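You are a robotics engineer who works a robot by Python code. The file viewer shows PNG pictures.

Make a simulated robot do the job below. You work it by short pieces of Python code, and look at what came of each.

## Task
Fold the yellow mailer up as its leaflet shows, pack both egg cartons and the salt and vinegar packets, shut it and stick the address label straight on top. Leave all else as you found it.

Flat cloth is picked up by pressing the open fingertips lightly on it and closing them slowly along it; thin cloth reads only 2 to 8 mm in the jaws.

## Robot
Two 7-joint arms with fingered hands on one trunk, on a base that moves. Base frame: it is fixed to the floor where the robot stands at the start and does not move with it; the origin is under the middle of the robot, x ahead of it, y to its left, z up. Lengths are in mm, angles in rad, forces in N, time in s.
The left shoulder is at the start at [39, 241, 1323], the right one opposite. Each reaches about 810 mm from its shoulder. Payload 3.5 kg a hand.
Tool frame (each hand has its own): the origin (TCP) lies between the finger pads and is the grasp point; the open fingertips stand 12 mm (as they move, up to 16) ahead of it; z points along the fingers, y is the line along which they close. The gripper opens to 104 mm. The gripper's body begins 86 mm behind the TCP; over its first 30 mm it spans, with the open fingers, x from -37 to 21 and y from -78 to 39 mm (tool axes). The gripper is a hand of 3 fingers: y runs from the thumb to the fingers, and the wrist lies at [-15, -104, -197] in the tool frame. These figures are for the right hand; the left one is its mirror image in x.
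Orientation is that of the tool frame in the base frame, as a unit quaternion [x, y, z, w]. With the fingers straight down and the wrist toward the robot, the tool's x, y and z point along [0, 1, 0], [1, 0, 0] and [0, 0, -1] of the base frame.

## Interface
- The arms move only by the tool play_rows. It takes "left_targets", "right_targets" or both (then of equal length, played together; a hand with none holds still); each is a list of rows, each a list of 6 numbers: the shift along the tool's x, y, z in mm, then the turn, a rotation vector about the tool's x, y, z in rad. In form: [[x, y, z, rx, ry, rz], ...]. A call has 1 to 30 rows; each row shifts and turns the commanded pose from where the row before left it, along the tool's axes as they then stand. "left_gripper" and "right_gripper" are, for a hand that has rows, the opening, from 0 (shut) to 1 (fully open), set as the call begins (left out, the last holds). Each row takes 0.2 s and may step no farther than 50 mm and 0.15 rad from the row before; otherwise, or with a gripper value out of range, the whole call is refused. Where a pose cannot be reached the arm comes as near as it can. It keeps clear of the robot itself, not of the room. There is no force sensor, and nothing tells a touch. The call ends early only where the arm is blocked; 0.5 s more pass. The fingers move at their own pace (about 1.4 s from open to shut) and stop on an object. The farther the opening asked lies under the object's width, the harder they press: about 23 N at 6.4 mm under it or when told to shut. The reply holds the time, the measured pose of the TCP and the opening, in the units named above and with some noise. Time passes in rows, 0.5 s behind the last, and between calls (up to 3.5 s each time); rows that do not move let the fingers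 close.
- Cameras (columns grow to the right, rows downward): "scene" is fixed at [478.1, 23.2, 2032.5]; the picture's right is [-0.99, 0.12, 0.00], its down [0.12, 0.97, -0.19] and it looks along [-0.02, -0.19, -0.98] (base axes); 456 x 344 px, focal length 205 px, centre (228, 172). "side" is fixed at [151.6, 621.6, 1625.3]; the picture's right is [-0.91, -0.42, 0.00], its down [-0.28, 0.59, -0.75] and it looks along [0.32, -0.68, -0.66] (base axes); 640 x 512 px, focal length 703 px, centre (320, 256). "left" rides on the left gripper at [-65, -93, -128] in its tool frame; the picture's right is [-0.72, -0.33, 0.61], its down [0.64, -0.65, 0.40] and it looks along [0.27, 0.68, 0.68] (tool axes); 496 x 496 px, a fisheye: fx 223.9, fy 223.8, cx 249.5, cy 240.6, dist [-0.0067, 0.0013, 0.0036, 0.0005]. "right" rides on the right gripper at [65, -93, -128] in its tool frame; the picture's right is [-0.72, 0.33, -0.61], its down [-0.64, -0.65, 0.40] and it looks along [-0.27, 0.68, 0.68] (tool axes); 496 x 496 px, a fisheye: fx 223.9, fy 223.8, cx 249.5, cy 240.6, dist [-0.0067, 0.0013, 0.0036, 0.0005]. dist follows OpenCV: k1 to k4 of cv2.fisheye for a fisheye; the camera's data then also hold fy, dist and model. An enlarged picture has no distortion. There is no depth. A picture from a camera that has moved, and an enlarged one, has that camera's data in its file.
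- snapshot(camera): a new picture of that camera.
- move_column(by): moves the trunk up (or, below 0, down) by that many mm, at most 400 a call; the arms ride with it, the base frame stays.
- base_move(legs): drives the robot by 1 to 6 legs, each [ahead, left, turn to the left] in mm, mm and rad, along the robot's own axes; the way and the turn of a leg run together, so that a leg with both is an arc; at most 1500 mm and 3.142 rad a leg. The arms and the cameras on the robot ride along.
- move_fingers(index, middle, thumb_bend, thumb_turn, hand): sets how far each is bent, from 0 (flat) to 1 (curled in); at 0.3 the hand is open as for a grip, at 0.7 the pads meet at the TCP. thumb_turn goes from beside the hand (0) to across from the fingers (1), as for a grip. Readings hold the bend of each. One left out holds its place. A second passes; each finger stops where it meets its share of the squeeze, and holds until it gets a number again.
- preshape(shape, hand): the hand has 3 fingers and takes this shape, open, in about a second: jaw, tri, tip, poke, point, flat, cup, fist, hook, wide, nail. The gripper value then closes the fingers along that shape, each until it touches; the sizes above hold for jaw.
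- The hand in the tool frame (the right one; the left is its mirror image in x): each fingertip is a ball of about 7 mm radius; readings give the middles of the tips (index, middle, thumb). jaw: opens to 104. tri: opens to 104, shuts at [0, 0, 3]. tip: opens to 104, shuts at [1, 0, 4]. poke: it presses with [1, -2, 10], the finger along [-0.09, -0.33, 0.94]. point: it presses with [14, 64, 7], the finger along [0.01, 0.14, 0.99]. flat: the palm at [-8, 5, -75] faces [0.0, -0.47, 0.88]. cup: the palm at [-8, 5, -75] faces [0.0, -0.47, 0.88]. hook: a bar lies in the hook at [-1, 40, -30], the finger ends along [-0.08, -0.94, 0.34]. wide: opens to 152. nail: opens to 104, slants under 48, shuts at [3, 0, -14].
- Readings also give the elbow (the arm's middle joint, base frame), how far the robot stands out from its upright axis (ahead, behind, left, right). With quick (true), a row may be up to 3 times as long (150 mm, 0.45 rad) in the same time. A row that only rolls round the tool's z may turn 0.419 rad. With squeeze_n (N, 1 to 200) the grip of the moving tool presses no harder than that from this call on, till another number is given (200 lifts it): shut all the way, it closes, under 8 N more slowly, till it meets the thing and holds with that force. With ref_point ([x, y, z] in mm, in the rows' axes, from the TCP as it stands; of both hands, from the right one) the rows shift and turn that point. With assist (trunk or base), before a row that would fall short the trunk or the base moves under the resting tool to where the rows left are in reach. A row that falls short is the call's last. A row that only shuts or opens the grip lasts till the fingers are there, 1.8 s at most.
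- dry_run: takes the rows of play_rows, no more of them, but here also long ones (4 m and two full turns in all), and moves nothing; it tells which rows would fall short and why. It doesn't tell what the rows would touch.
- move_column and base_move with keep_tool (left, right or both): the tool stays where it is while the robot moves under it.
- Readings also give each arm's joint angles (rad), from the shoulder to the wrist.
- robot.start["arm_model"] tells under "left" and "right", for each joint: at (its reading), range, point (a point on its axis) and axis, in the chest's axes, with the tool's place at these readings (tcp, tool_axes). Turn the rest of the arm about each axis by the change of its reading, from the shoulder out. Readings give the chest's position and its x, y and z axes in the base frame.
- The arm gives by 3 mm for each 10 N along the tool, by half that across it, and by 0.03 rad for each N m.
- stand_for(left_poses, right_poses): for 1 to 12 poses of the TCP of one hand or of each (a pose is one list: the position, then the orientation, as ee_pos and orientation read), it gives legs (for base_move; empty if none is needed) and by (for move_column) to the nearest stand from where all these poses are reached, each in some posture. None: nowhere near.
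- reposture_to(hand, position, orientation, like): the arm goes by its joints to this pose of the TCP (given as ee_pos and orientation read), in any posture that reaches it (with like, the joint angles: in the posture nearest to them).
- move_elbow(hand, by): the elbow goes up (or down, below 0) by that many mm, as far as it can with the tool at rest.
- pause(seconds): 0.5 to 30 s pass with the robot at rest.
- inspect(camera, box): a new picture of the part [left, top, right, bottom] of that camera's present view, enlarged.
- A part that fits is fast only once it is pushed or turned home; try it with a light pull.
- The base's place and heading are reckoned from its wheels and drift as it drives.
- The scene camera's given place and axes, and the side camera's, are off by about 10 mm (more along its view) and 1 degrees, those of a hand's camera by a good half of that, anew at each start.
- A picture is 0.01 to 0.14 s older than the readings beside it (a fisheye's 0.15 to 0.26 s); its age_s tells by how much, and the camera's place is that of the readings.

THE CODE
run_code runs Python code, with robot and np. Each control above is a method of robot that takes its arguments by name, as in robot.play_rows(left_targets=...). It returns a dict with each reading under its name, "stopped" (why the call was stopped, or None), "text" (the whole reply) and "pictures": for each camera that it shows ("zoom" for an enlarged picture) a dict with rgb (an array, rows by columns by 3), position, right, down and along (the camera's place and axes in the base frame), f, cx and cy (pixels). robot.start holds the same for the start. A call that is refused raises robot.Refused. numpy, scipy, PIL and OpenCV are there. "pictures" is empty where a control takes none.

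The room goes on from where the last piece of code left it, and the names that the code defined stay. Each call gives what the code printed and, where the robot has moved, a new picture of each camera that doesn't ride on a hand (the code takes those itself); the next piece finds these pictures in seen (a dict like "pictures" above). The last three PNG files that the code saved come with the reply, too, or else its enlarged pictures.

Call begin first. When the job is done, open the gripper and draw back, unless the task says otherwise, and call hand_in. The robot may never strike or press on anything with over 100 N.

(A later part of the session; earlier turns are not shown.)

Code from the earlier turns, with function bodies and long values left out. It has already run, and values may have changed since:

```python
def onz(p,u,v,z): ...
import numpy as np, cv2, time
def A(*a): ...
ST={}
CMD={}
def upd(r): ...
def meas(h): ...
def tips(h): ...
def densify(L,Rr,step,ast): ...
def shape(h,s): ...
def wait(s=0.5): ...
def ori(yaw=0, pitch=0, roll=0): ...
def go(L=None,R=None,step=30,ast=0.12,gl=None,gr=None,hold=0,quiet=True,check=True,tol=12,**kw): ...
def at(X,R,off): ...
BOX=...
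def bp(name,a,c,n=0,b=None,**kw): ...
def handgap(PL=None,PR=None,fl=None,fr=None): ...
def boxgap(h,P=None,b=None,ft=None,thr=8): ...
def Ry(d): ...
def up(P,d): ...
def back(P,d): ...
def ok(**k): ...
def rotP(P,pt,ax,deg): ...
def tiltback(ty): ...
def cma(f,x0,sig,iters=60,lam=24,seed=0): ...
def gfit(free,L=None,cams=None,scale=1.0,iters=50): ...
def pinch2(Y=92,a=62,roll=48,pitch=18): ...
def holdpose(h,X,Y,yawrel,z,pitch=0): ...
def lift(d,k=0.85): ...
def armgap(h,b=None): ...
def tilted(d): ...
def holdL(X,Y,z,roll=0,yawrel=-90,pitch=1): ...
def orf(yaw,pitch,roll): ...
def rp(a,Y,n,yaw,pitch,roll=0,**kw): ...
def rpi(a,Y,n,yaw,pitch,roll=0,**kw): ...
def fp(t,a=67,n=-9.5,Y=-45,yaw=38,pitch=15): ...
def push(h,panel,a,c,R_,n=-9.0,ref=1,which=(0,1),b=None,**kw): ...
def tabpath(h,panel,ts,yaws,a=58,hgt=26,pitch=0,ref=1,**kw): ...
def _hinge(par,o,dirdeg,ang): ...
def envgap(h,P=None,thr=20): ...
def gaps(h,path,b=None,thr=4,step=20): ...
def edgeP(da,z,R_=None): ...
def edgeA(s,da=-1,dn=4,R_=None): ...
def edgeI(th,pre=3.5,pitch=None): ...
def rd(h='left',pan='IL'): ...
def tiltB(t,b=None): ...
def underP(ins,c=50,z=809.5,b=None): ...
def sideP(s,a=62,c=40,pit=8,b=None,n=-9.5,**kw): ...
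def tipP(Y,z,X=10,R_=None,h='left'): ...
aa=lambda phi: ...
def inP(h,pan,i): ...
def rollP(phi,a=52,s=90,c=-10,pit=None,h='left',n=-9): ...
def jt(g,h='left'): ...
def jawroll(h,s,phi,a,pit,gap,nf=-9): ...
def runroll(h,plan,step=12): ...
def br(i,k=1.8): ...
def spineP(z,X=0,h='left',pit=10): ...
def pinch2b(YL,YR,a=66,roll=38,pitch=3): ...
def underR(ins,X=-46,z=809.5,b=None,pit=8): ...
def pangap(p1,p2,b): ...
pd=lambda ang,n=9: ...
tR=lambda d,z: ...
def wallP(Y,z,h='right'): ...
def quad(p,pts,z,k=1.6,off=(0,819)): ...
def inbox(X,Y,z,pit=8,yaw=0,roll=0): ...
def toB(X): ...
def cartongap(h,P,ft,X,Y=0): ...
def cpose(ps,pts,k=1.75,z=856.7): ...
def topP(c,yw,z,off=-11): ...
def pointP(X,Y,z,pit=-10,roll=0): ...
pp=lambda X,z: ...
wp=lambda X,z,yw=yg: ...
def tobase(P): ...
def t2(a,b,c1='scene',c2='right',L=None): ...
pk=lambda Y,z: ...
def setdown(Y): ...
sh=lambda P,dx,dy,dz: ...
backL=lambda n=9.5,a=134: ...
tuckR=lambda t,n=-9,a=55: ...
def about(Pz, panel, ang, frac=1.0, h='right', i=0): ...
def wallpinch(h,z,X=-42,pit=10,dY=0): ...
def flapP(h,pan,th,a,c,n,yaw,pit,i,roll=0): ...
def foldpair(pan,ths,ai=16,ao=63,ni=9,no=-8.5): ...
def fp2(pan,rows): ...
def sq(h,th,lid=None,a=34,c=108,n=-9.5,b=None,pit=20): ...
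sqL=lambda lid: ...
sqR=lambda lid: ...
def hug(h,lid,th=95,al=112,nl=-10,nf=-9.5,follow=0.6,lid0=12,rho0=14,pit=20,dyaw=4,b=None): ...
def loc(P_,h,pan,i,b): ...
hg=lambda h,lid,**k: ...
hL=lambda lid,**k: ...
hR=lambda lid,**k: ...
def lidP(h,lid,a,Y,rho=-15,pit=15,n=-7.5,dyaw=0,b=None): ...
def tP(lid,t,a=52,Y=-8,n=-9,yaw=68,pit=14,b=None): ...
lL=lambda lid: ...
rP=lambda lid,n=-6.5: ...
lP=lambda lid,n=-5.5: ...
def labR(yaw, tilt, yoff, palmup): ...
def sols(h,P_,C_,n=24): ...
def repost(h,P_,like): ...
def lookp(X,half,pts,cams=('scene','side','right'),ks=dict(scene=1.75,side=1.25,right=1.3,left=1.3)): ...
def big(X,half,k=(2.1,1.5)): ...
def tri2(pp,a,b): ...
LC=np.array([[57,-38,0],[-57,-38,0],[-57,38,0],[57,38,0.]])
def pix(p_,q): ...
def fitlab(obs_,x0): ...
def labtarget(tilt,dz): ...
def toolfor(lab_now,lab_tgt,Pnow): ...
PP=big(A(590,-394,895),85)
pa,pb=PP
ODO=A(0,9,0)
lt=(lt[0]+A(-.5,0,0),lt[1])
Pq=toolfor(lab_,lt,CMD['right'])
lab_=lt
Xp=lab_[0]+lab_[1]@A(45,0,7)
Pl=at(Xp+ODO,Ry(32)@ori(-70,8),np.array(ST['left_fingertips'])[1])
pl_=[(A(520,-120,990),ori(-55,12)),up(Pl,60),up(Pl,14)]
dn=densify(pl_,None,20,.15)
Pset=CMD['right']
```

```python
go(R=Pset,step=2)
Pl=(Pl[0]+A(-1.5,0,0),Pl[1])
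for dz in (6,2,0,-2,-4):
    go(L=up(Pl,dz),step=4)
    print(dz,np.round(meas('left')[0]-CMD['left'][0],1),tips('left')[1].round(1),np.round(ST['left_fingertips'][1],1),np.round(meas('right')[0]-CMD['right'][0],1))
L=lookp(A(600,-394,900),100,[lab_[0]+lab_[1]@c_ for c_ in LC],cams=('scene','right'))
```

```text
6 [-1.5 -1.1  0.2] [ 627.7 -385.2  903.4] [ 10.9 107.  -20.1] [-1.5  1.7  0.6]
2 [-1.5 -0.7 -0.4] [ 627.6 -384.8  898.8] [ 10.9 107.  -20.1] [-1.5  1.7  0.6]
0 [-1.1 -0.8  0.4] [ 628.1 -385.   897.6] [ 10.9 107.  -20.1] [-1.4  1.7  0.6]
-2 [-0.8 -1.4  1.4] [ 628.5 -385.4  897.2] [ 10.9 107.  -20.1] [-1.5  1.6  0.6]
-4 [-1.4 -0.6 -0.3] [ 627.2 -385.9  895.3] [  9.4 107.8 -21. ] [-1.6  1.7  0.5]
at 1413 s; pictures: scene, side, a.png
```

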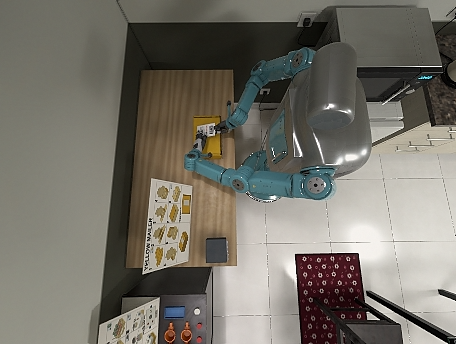

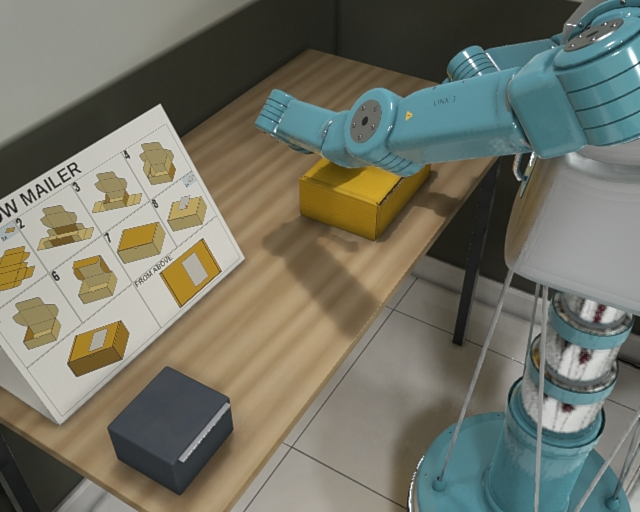

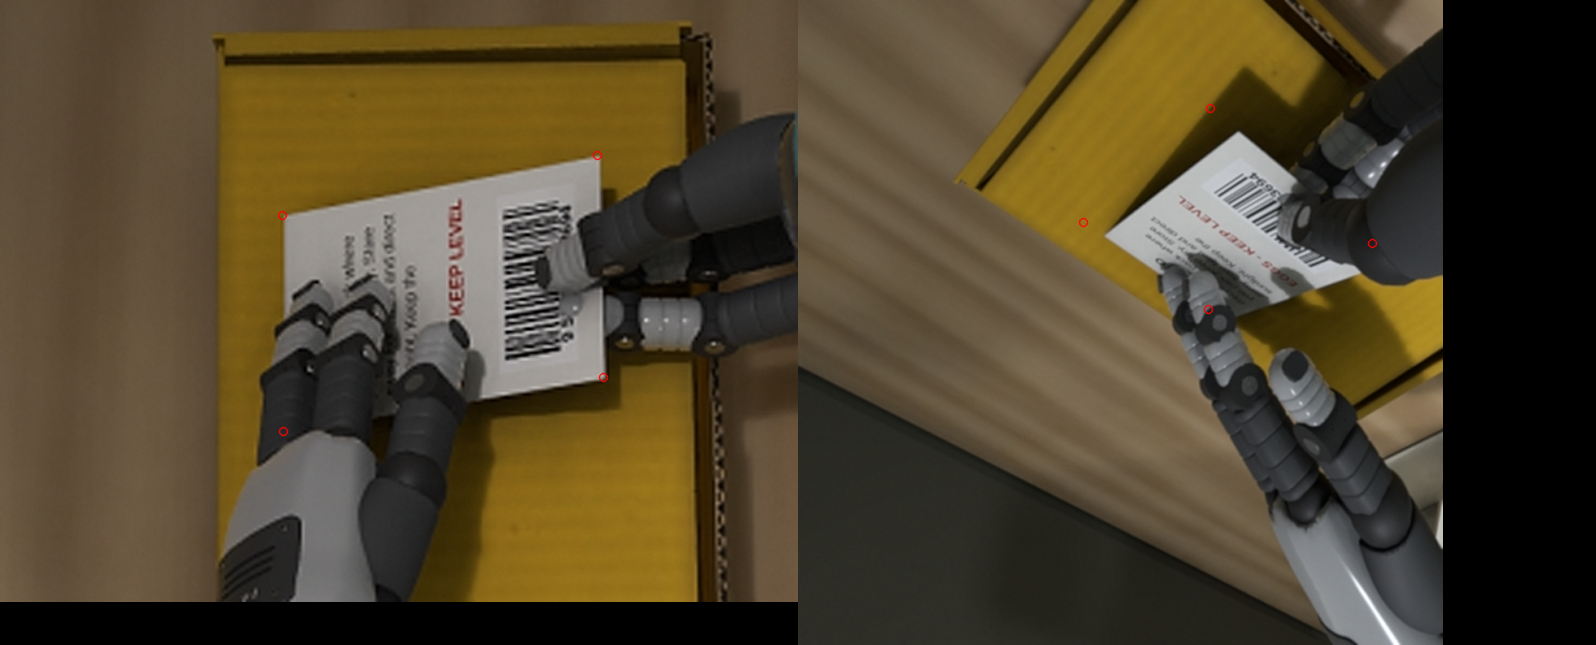

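```python
go(L=up(Pl,-6),step=2)
go(R=CMD['right'],gr=0.12,hold=3)
print(tips('right').round(1),tips('left')[1].round(1),np.round(ST['left_fingertips'][1],1))
L=lookp(A(600,-394,900),100,[lab_[0]+lab_[1]@c_ for c_ in LC],cams=('scene','right','left'))
```

```text
[[ 537.  -392.1  907.2]
 [ 537.1 -373.5  907.9]
 [ 549.  -385.2  933. ]] [ 627.8 -386.4  895.3] [  8.9 108.4 -21. ]
at 1416 s; pictures: scene, side, a.png
```

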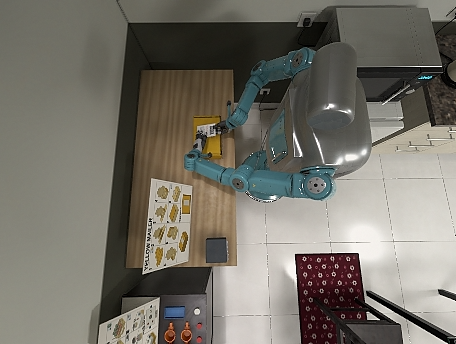

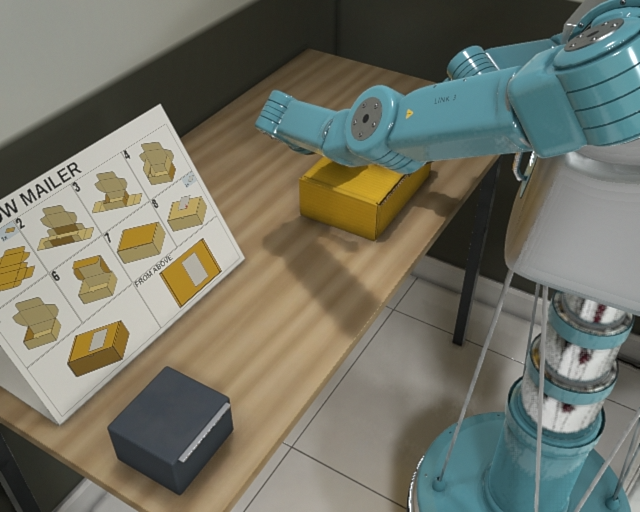

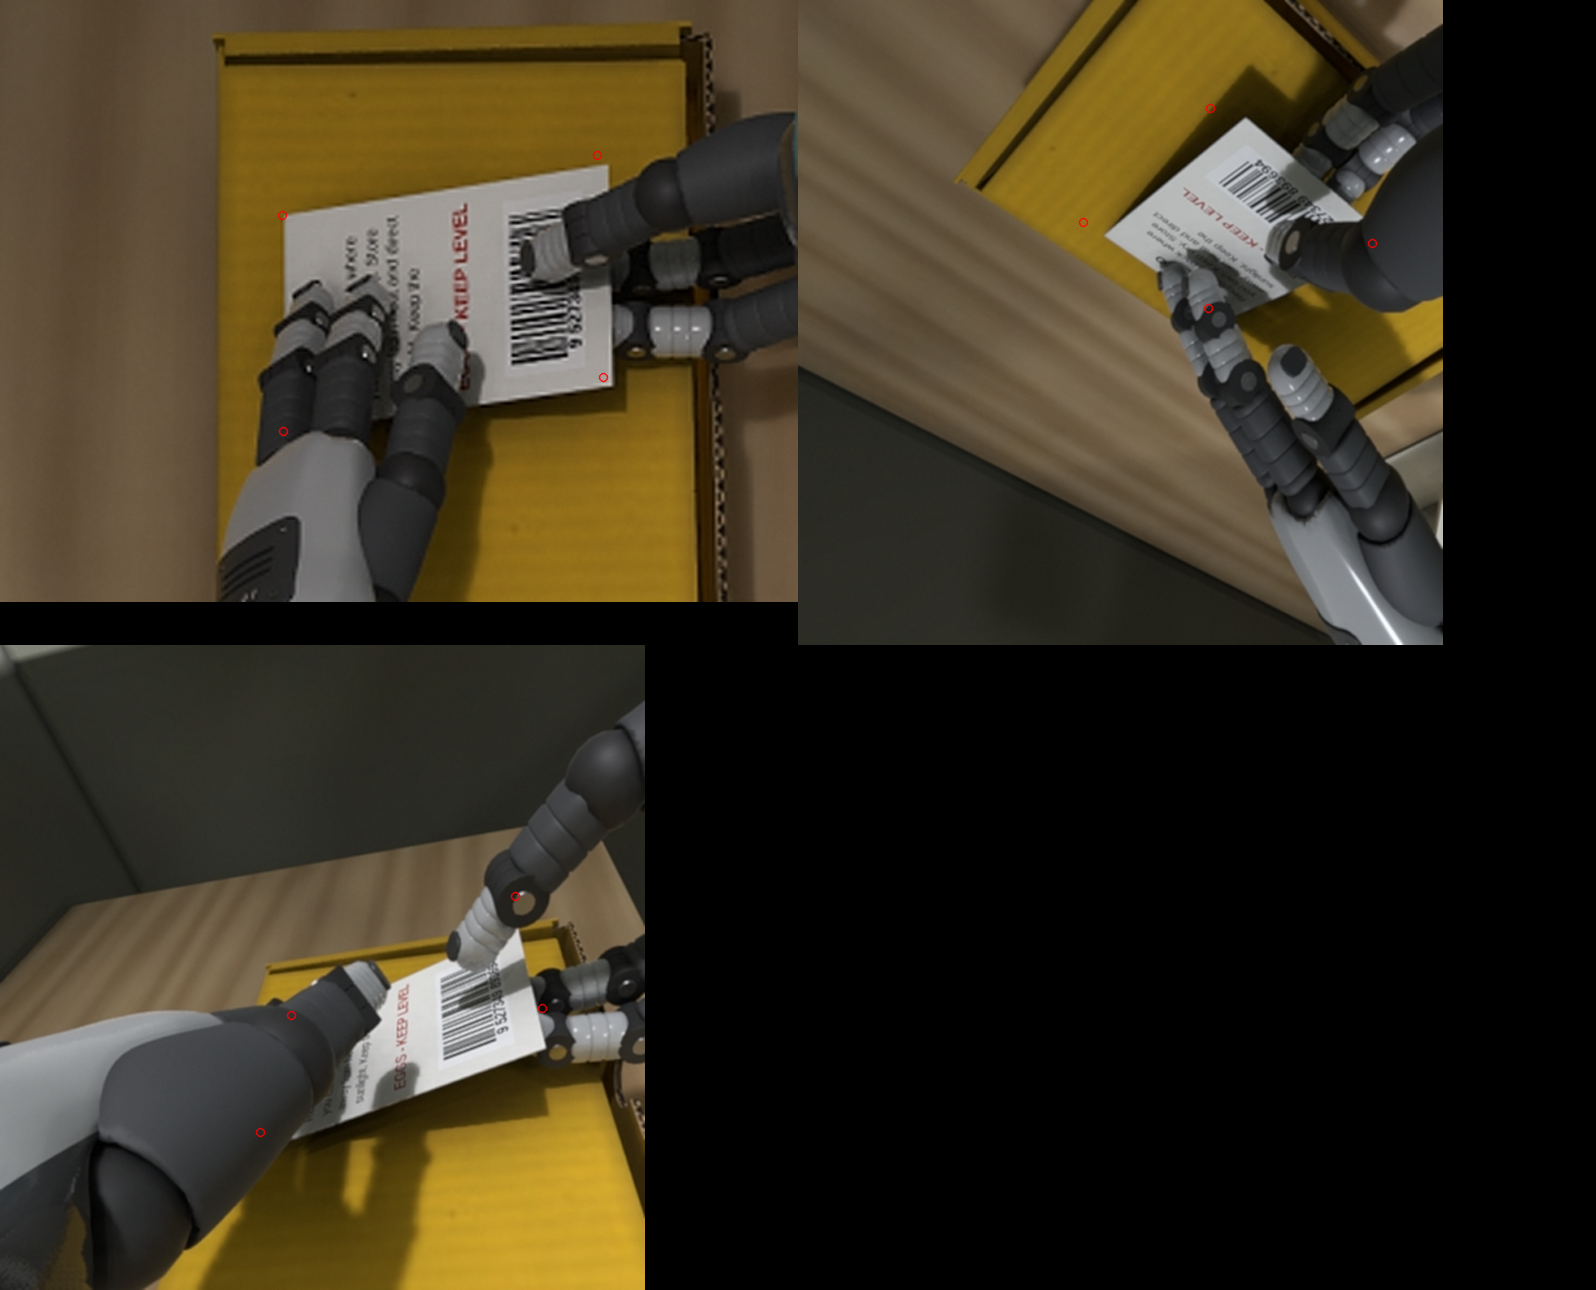

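```python
Pr_=CMD['right']
go(R=[sh(Pr_,-d_,0,0) for d_ in (3,6,9,12,15,18,22,28)],L=[up(Pl,-6-d_) for d_ in (.3,.6,1,1.4,1.8,2.2,2.5,2.5)],step=4)
print(tips('left')[1].round(1),np.round(ST['left_fingertips'][1],1))
lf=labtarget(0,0)
L=lookp(A(590,-394,890),100,[lf[0]+lf[1]@c_ for c_ in LC],cams=('scene','right','left'))
```

```text
[ 627.6 -385.   891.2] [ 10.  106.9 -20.7]
at 1418 s; pictures: scene, side, a.png
```

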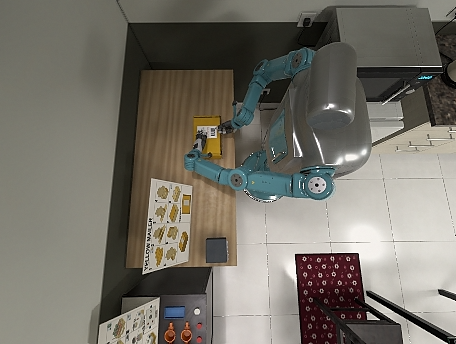

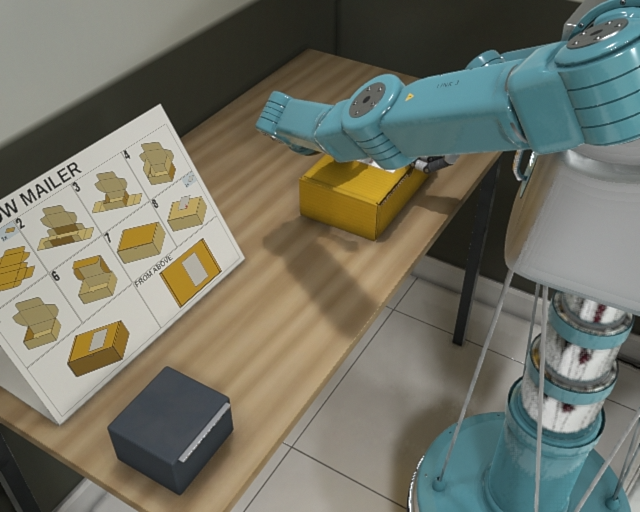

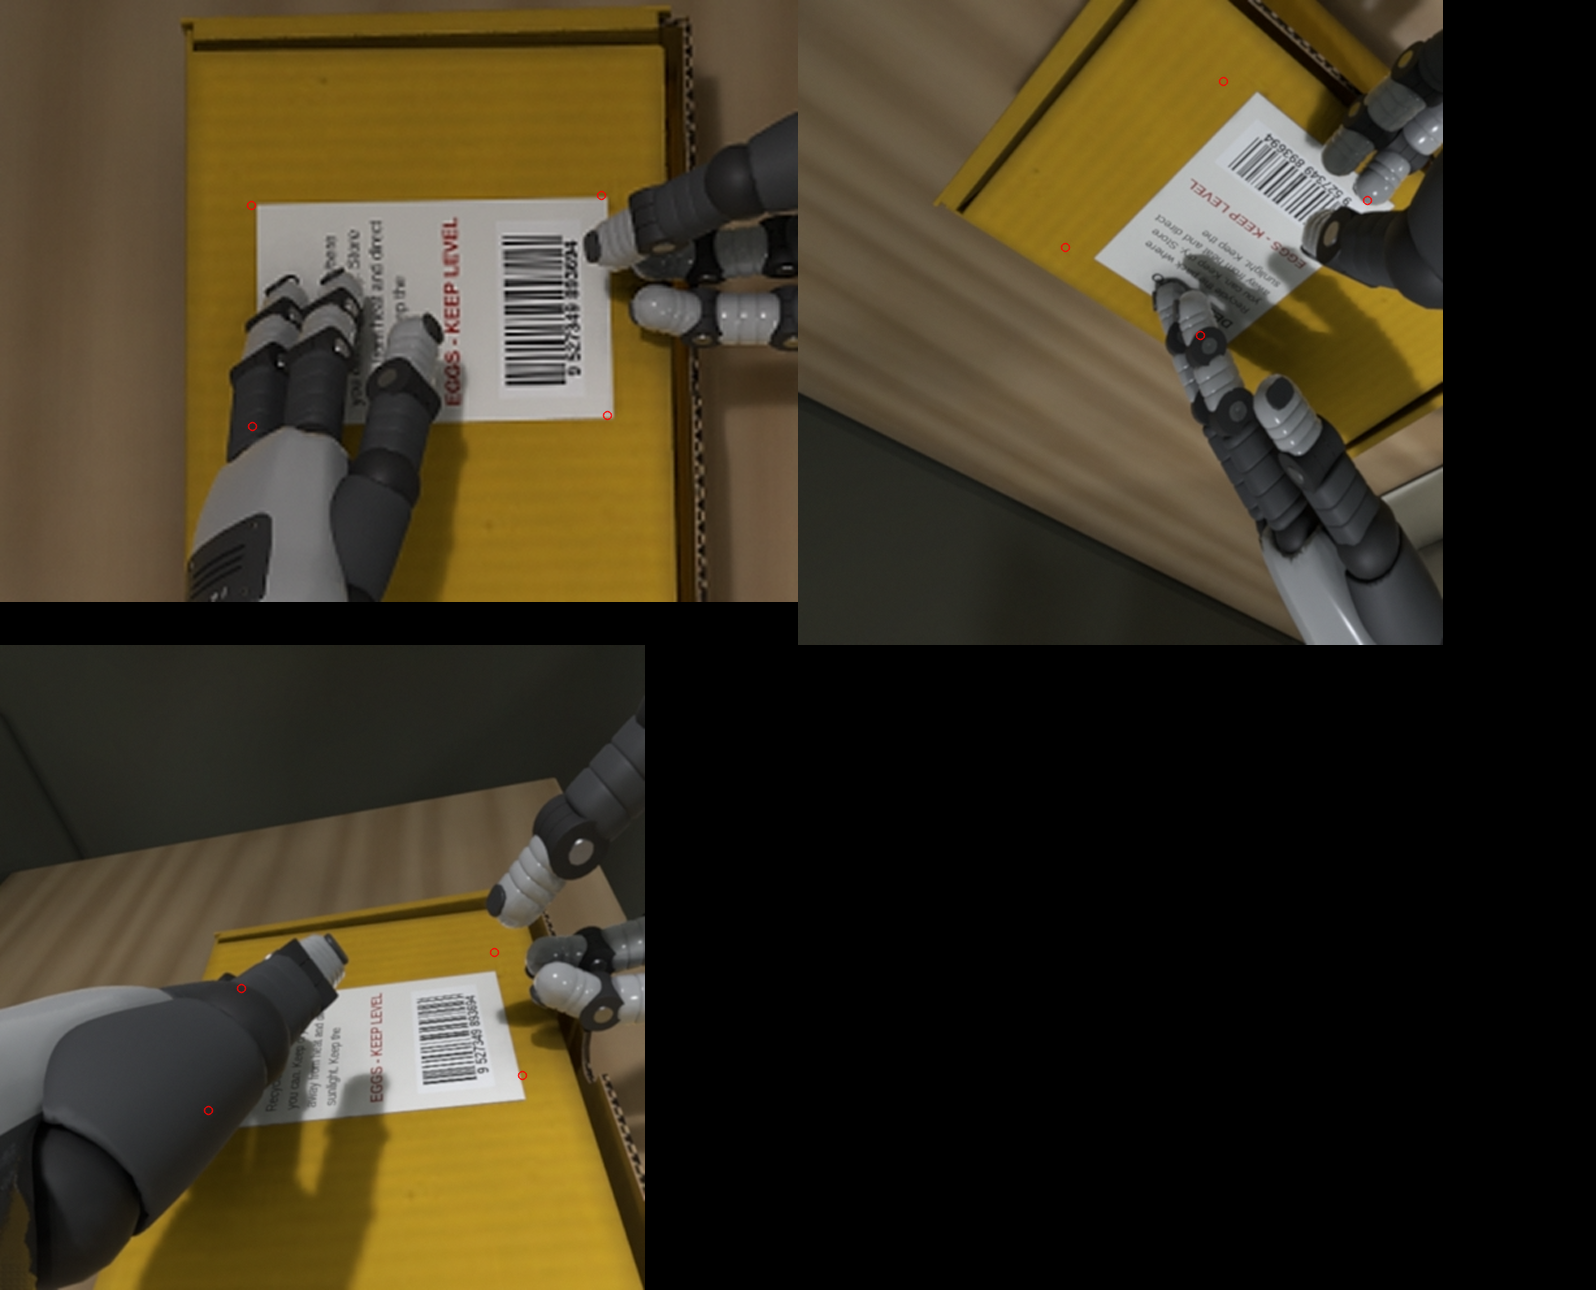

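```python
go(L=up(Pl,-14),step=3,hold=3)
print(np.round(meas('left')[0]-CMD['left'][0],1),tips('left')[1].round(1),np.round(ST['left_fingertips'][1],1))
go(L=[up(Pl,-4),up(Pl,25),up(Pl,70)],step=12)
pr_=[sh(CMD['right'],-10,0,25),sh(CMD['right'],-30,-170,45)]
print(ok(R=pr_)); go(R=pr_,step=25)
def pressP(X,Y,z): 
    q_=bp('floor',X,Y); return (A(q_[0],q_[1],z)+ODO,ori(-50,12))
print(ok(L=[pressP(0,-20,975),pressP(0,-20,895)]),ok(L=pressP(42,-45,895)))
go(L=pressP(0,-20,975),step=25)
shape('left','jaw'); go(L=CMD['left'],gl=0,hold=6,squeeze_n=200)
print(np.round(ST['left_fingertips'],1))
L=lookp(A(585,-394,890),130,[lf[0]+lf[1]@c_ for c_ in LC],cams=('scene','right','left','side'))
```

```text
[-0.  -0.4  1.5] [ 627.7 -386.9  889.5] [  7.4 108.7 -21.4]
ok
ok ok
[[-7.2  2.1  4.3]
 [ 9.6  0.1  2.7]
 [ 0.2 -1.4  1.6]]
at 1432 s; pictures: scene, side, a.png
```

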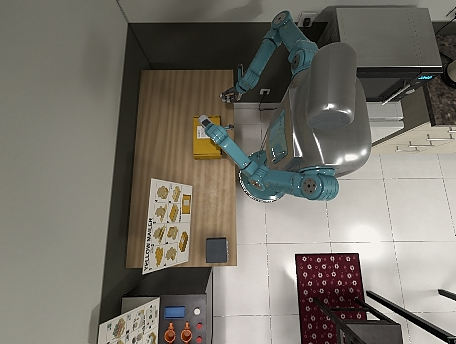

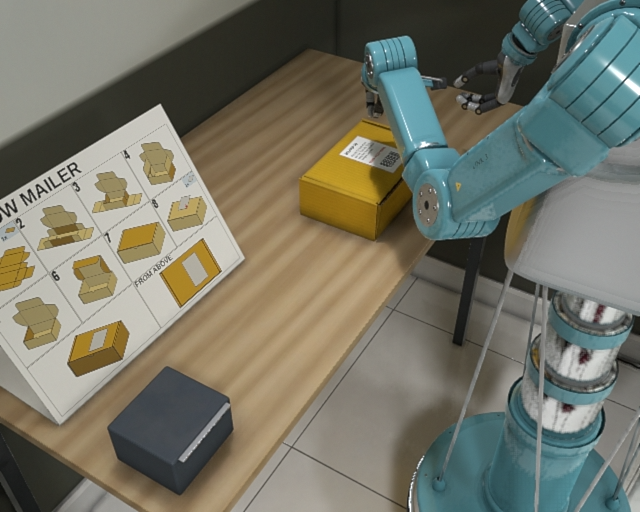

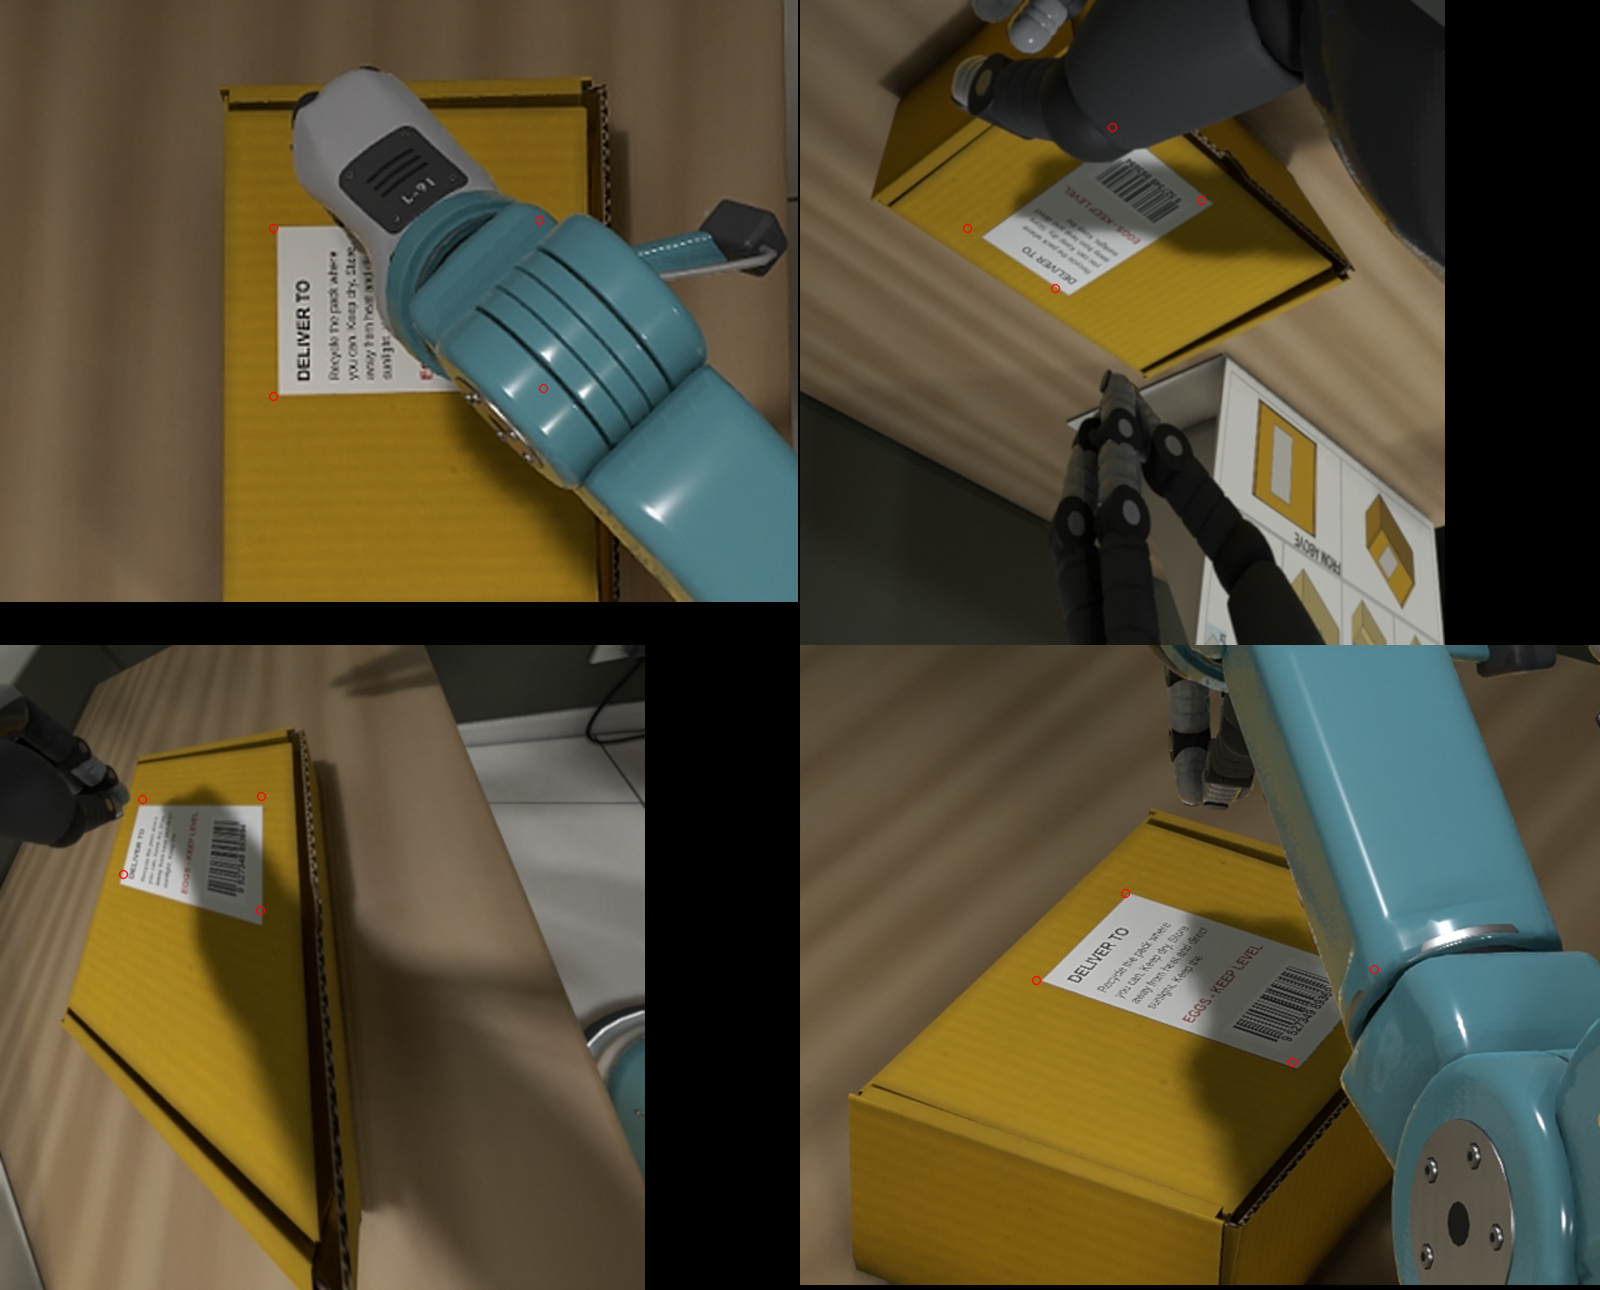

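```python
go(L=pressP(0,-20,905),step=20)
for z_ in (898,895,893,891,889,887):
    go(L=pressP(0,-20,z_),step=4); e_=meas('left')[0]-CMD['left'][0]; print(z_,e_.round(1),tips('left')[:,2].round(1))
    if e_[2]>3.6: break
wait(1.5); zp=z_
go(L=pressP(0,-20,910),step=10)
```

```text
898 [-0.7 -1.1  2. ] [896.2 897.4 898.1]
895 [-1.7 -1.   0.5] [891.7 892.8 893.6]
893 [-1.4 -1.   2.1] [891.3 892.5 893.2]
891 [-1.3  0.5  4.3] [891.5 892.7 893.4]
at 1437 s; pictures: scene, side
```

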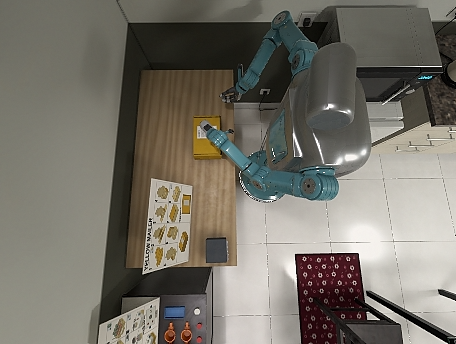

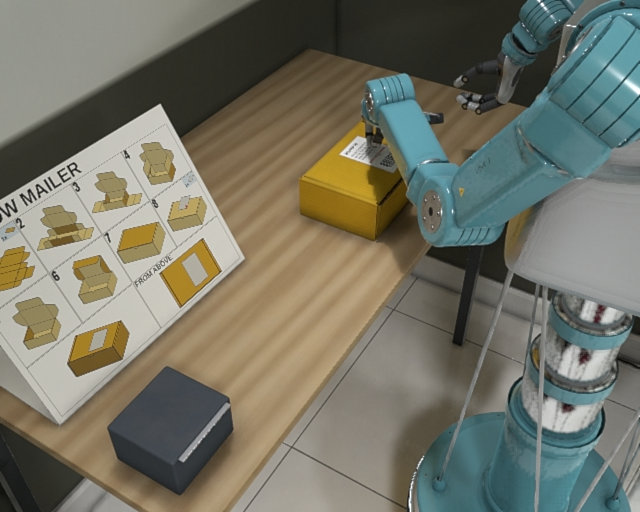

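```python
for X_,Y_ in ((42,-20),(42,-44),(0,-44),(-45,-44),(-45,-20),(-45,3),(0,3),(42,3),(0,-20)):
    zz=890.5+X_*0.016
    go(L=[pressP(X_,Y_,908),pressP(X_,Y_,898),pressP(X_,Y_,894),pressP(X_,Y_,zz)],step=20,hold=3)
    print((X_,Y_),(meas('left')[0]-CMD['left'][0]).round(1))
    go(L=pressP(X_,Y_,908),step=10)
```

```text
(42, -20) [-1.5 -0.7  4.7]
(42, -44) [-3.3 -1.5  4.9]
DRY: ["left hand would fall short: row 2, 3 (row 2: the arm would meet the robot's body; short by 14.0 mm and 0.0 rad; another posture of the arm reaches the last pose; with assist the robot looks for a place from which the rows are in reach)", 'left fingertips at the last pose, as now bent (base frame): [[527.0, -480.0, 888.0], [540.0, -470.0, 888.0], [531.0, -473.0, 890.0]]']
Traceback (most recent call last):
  File "code255", line 3, in <module>
    go(L=[pressP(X_,Y_,908),pressP(X_,Y_,898),pressP(X_,Y_,894),pressP(X_,Y_,zz)],step=20,hold=3)
    ~~^^^^^^^^^^^^^^^^^^^^^^^^^^^^^^^^^^^^^^^^^^^^^^^^^^^^^^^^^^^^^^^^^^^^^^^^^^^^^^^^^^^^^^^^^^^
  File "code18", line 26, in go
    if 'every row is in reach' not in t: print('DRY:',t.split('\n')[0:2]); raise Stop('dry')
                                                                           ^^^^^^^^^^^^^^^^^
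Stop: dry
at 1442 s; pictures: scene, side
```

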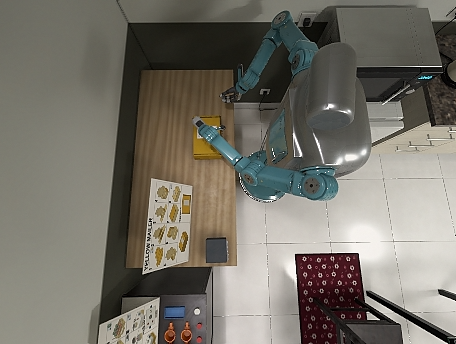

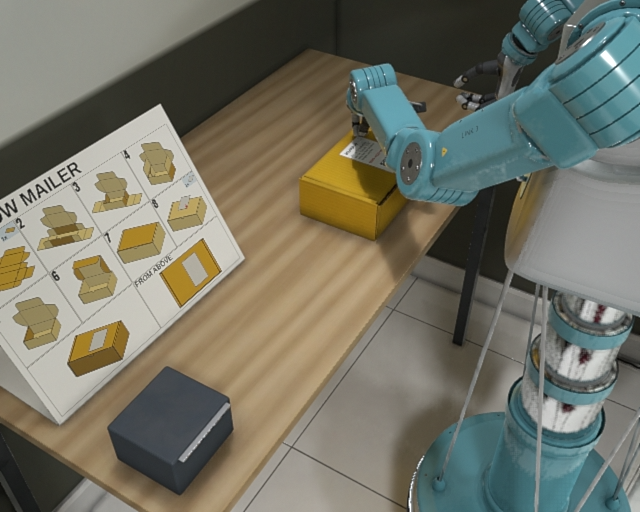

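```python
def pressP(X,Y,z,yw=-80): 
    q_=bp('floor',X,Y); return (A(q_[0],q_[1],z)+ODO,ori(yw,14))
go(L=pressP(42,3,915,-60),step=20)
for X_,Y_,yw_ in ((42,3,-60),(0,3,-75),(-45,3,-85),(-45,-20,-85),(-45,-44,-85),(0,-44,-75),(0,-20,-75)):
    zz=890.5+X_*0.016
    pl_=[pressP(X_,Y_,z_,yw_) for z_ in (910,898,894,zz)]
    if ok(L=pl_)!='ok': print((X_,Y_),ok(L=pl_)); continue
    go(L=pl_,step=20,hold=3)
    print((X_,Y_),(meas('left')[0]-CMD['left'][0]).round(1))
    go(L=pl_[0],step=10)
```

```text
(42, 3) [-2.7 -1.6  4.1]
(0, 3) [-1.7 -0.6  4.5]
(-45, 3) [-1.3 -1.   3. ]
(-45, -20) [-1.2 -1.3  4.4]
(-45, -44) [-0.  -1.3  2.9]
(0, -44) [-2.4  0.7  4.1]
(0, -20) [-0.3  0.1  4.1]
at 1462 s; pictures: scene, side
```

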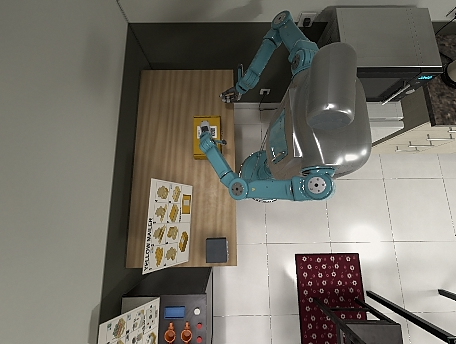

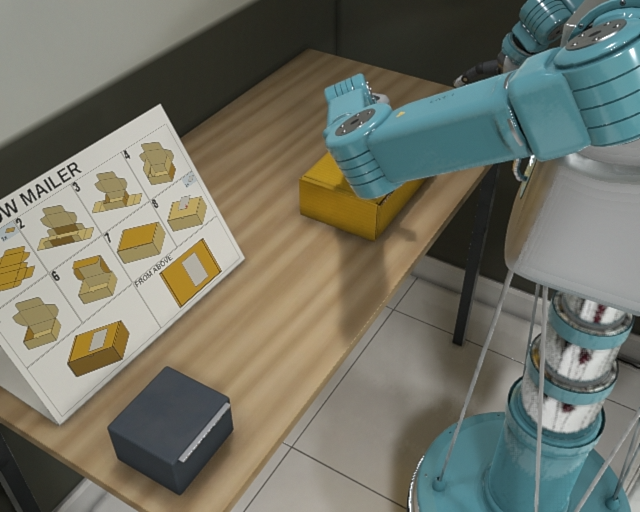

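```python
go(R=CMD['right'],gr=0,hold=4,squeeze_n=200)
Rw=labR(1.4,22,0,1)
def fwP(X,z=874,Y=-50):
    q_=bp('floor',X,Y); return at(A(q_[0],q_[1],z)+ODO,Rw,A(0,1,3))
pr_=[fwP(-125,915,-120),fwP(-115,876),fwP(-99)]
print(ok(R=pr_),gaps('right',pr_,BOX,thr=15),handgap(pressP(0,-20,891,-75),fwP(-86)))
go(R=pr_,step=20)
go(L=[pressP(0,-20,z_,-75) for z_ in (898,894,890)],step=10)
for X_ in (-93,-90,-88,-86,-84.5):
    go(R=fwP(X_),step=3); e_=meas('right')[0]-CMD['right'][0]; print(X_,e_.round(1),toB(tips('right').mean(0)-ODO).round(1))
    if e_[0]<-3.2: break
L=lookp(A(530,-400,880),90,[],cams=('scene','right'))
```

```text
ok {('F', 'thumb'): 5, ('LID', 'thumb'): 15, ('T', 'thumb'): 14} (67, 'index2', 'middle2')
-93 [-3.2  1.4  0. ] [-96.6 -46.2  70.8]
at 1468 s; pictures: scene, side, a.png
```

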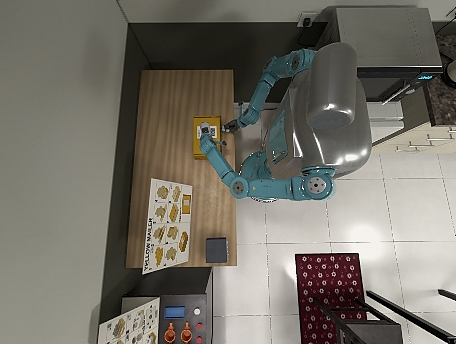

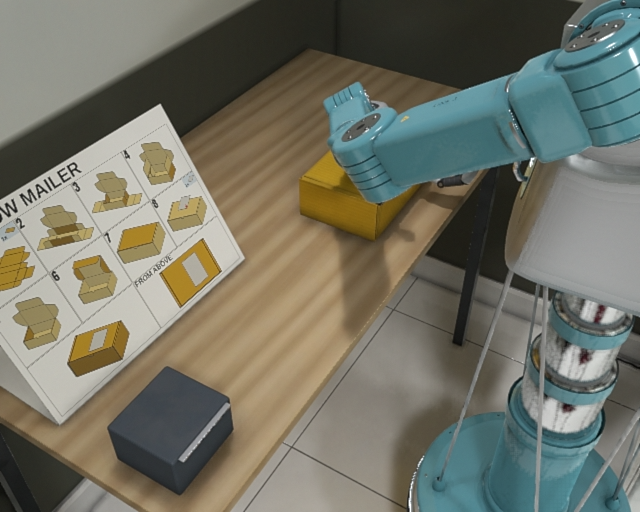

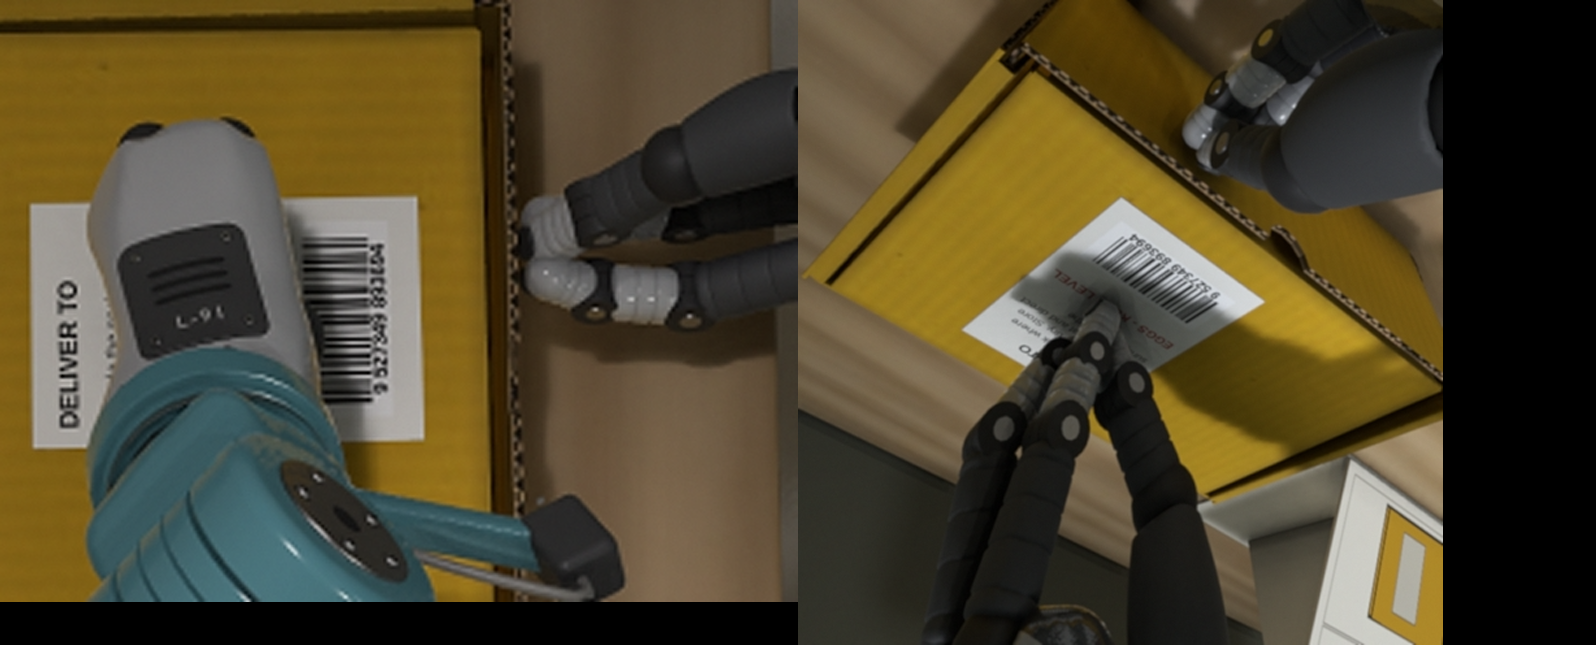

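```python
for X_ in (-91,-89,-87,-85,-83):
    go(R=fwP(X_),step=3); e_=meas('right')[0]-CMD['right'][0]; print(X_,e_.round(1),toB(tips('right').mean(0)-ODO).round(1))
    if e_[0]<-5: break
wait(2)
L=lookp(A(530,-400,880),90,[],cams=('scene','right'))
```

```text
-91 [-2.8  1.7 -0.8] [-94.2 -45.8  69.7]
-89 [-2.3  1.7 -0.2] [-91.2 -46.1  69.9]
-87 [-3.1  1.3 -0.7] [-90.9 -46.8  69.8]
-85 [-3.9  0.9  1.6] [-90.2 -47.7  72.9]
-83 [-5.8  0.6  1.6] [-90.2 -46.4  71.5]
at 1474 s; pictures: scene, side, a.png
```

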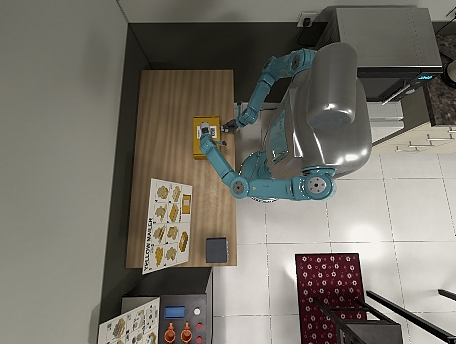

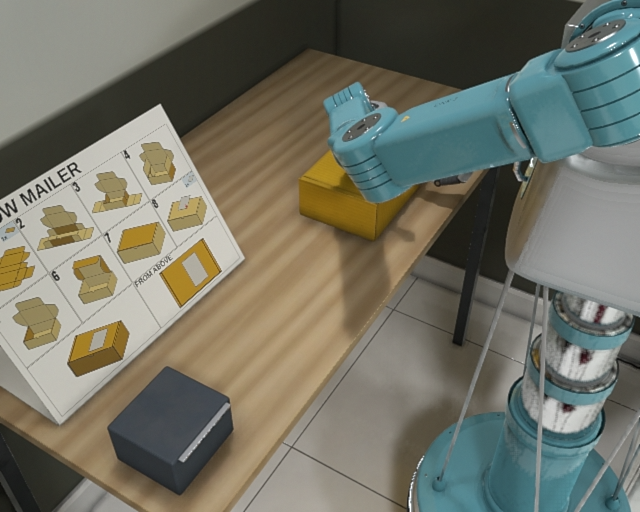

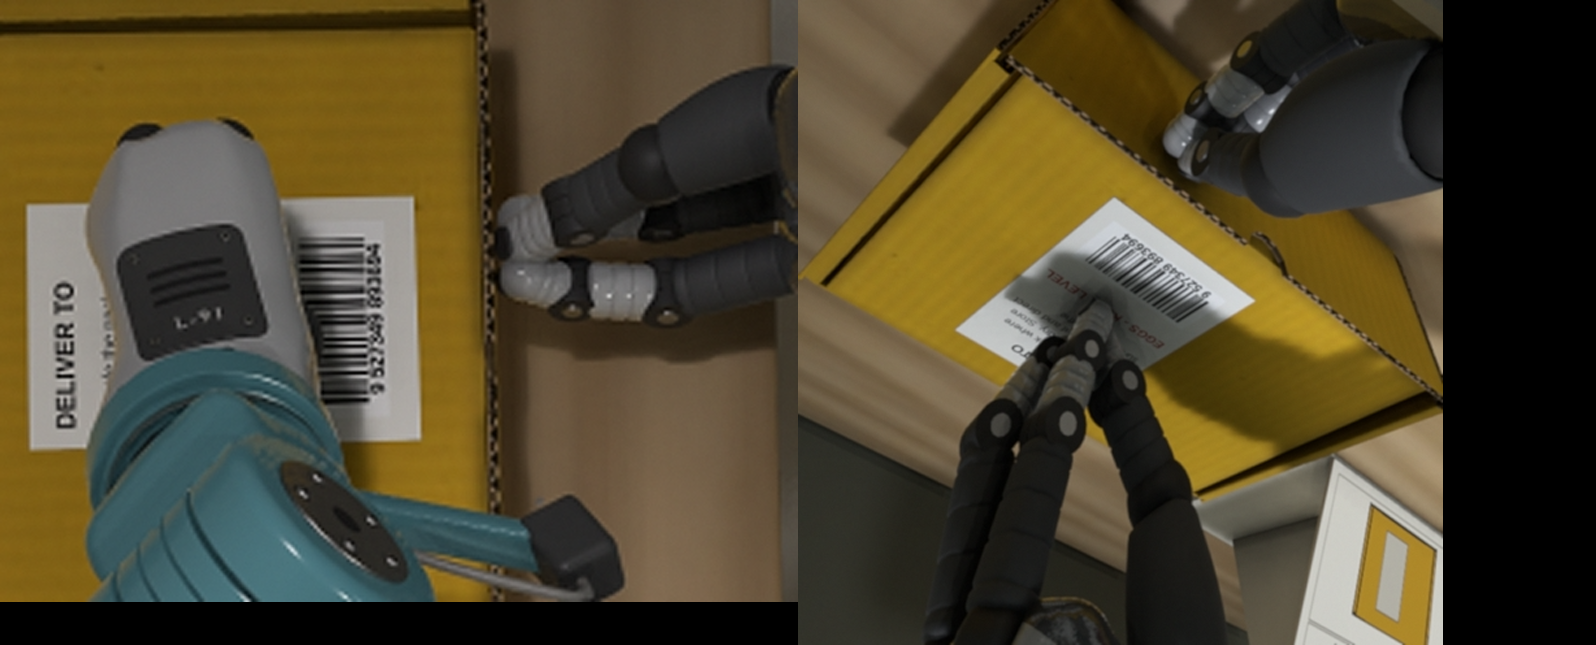

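```python
wait(3)
go(R=[fwP(-90),fwP(-100),fwP(-120,880)],step=4)
go(L=[pressP(0,-20,900,-75),pressP(0,-20,960,-75)],step=12)
pr_=[fwP(-130,925,-130),fwP(-150,950,-260)]; pl_=[(A(520,-150,990),ori(-60,14)),(A(440,60,1000),ori(-20,15))]
print(ok(R=pr_),ok(L=pl_))
go(R=pr_,L=pl_,step=25)
go(L=CMD['left'],R=CMD['right'],gl=1,gr=1,hold=6)
PP=big(A(580,-374,870),150)
```

```text
ok ok
at 1492 s; pictures: scene, side, a.png
```

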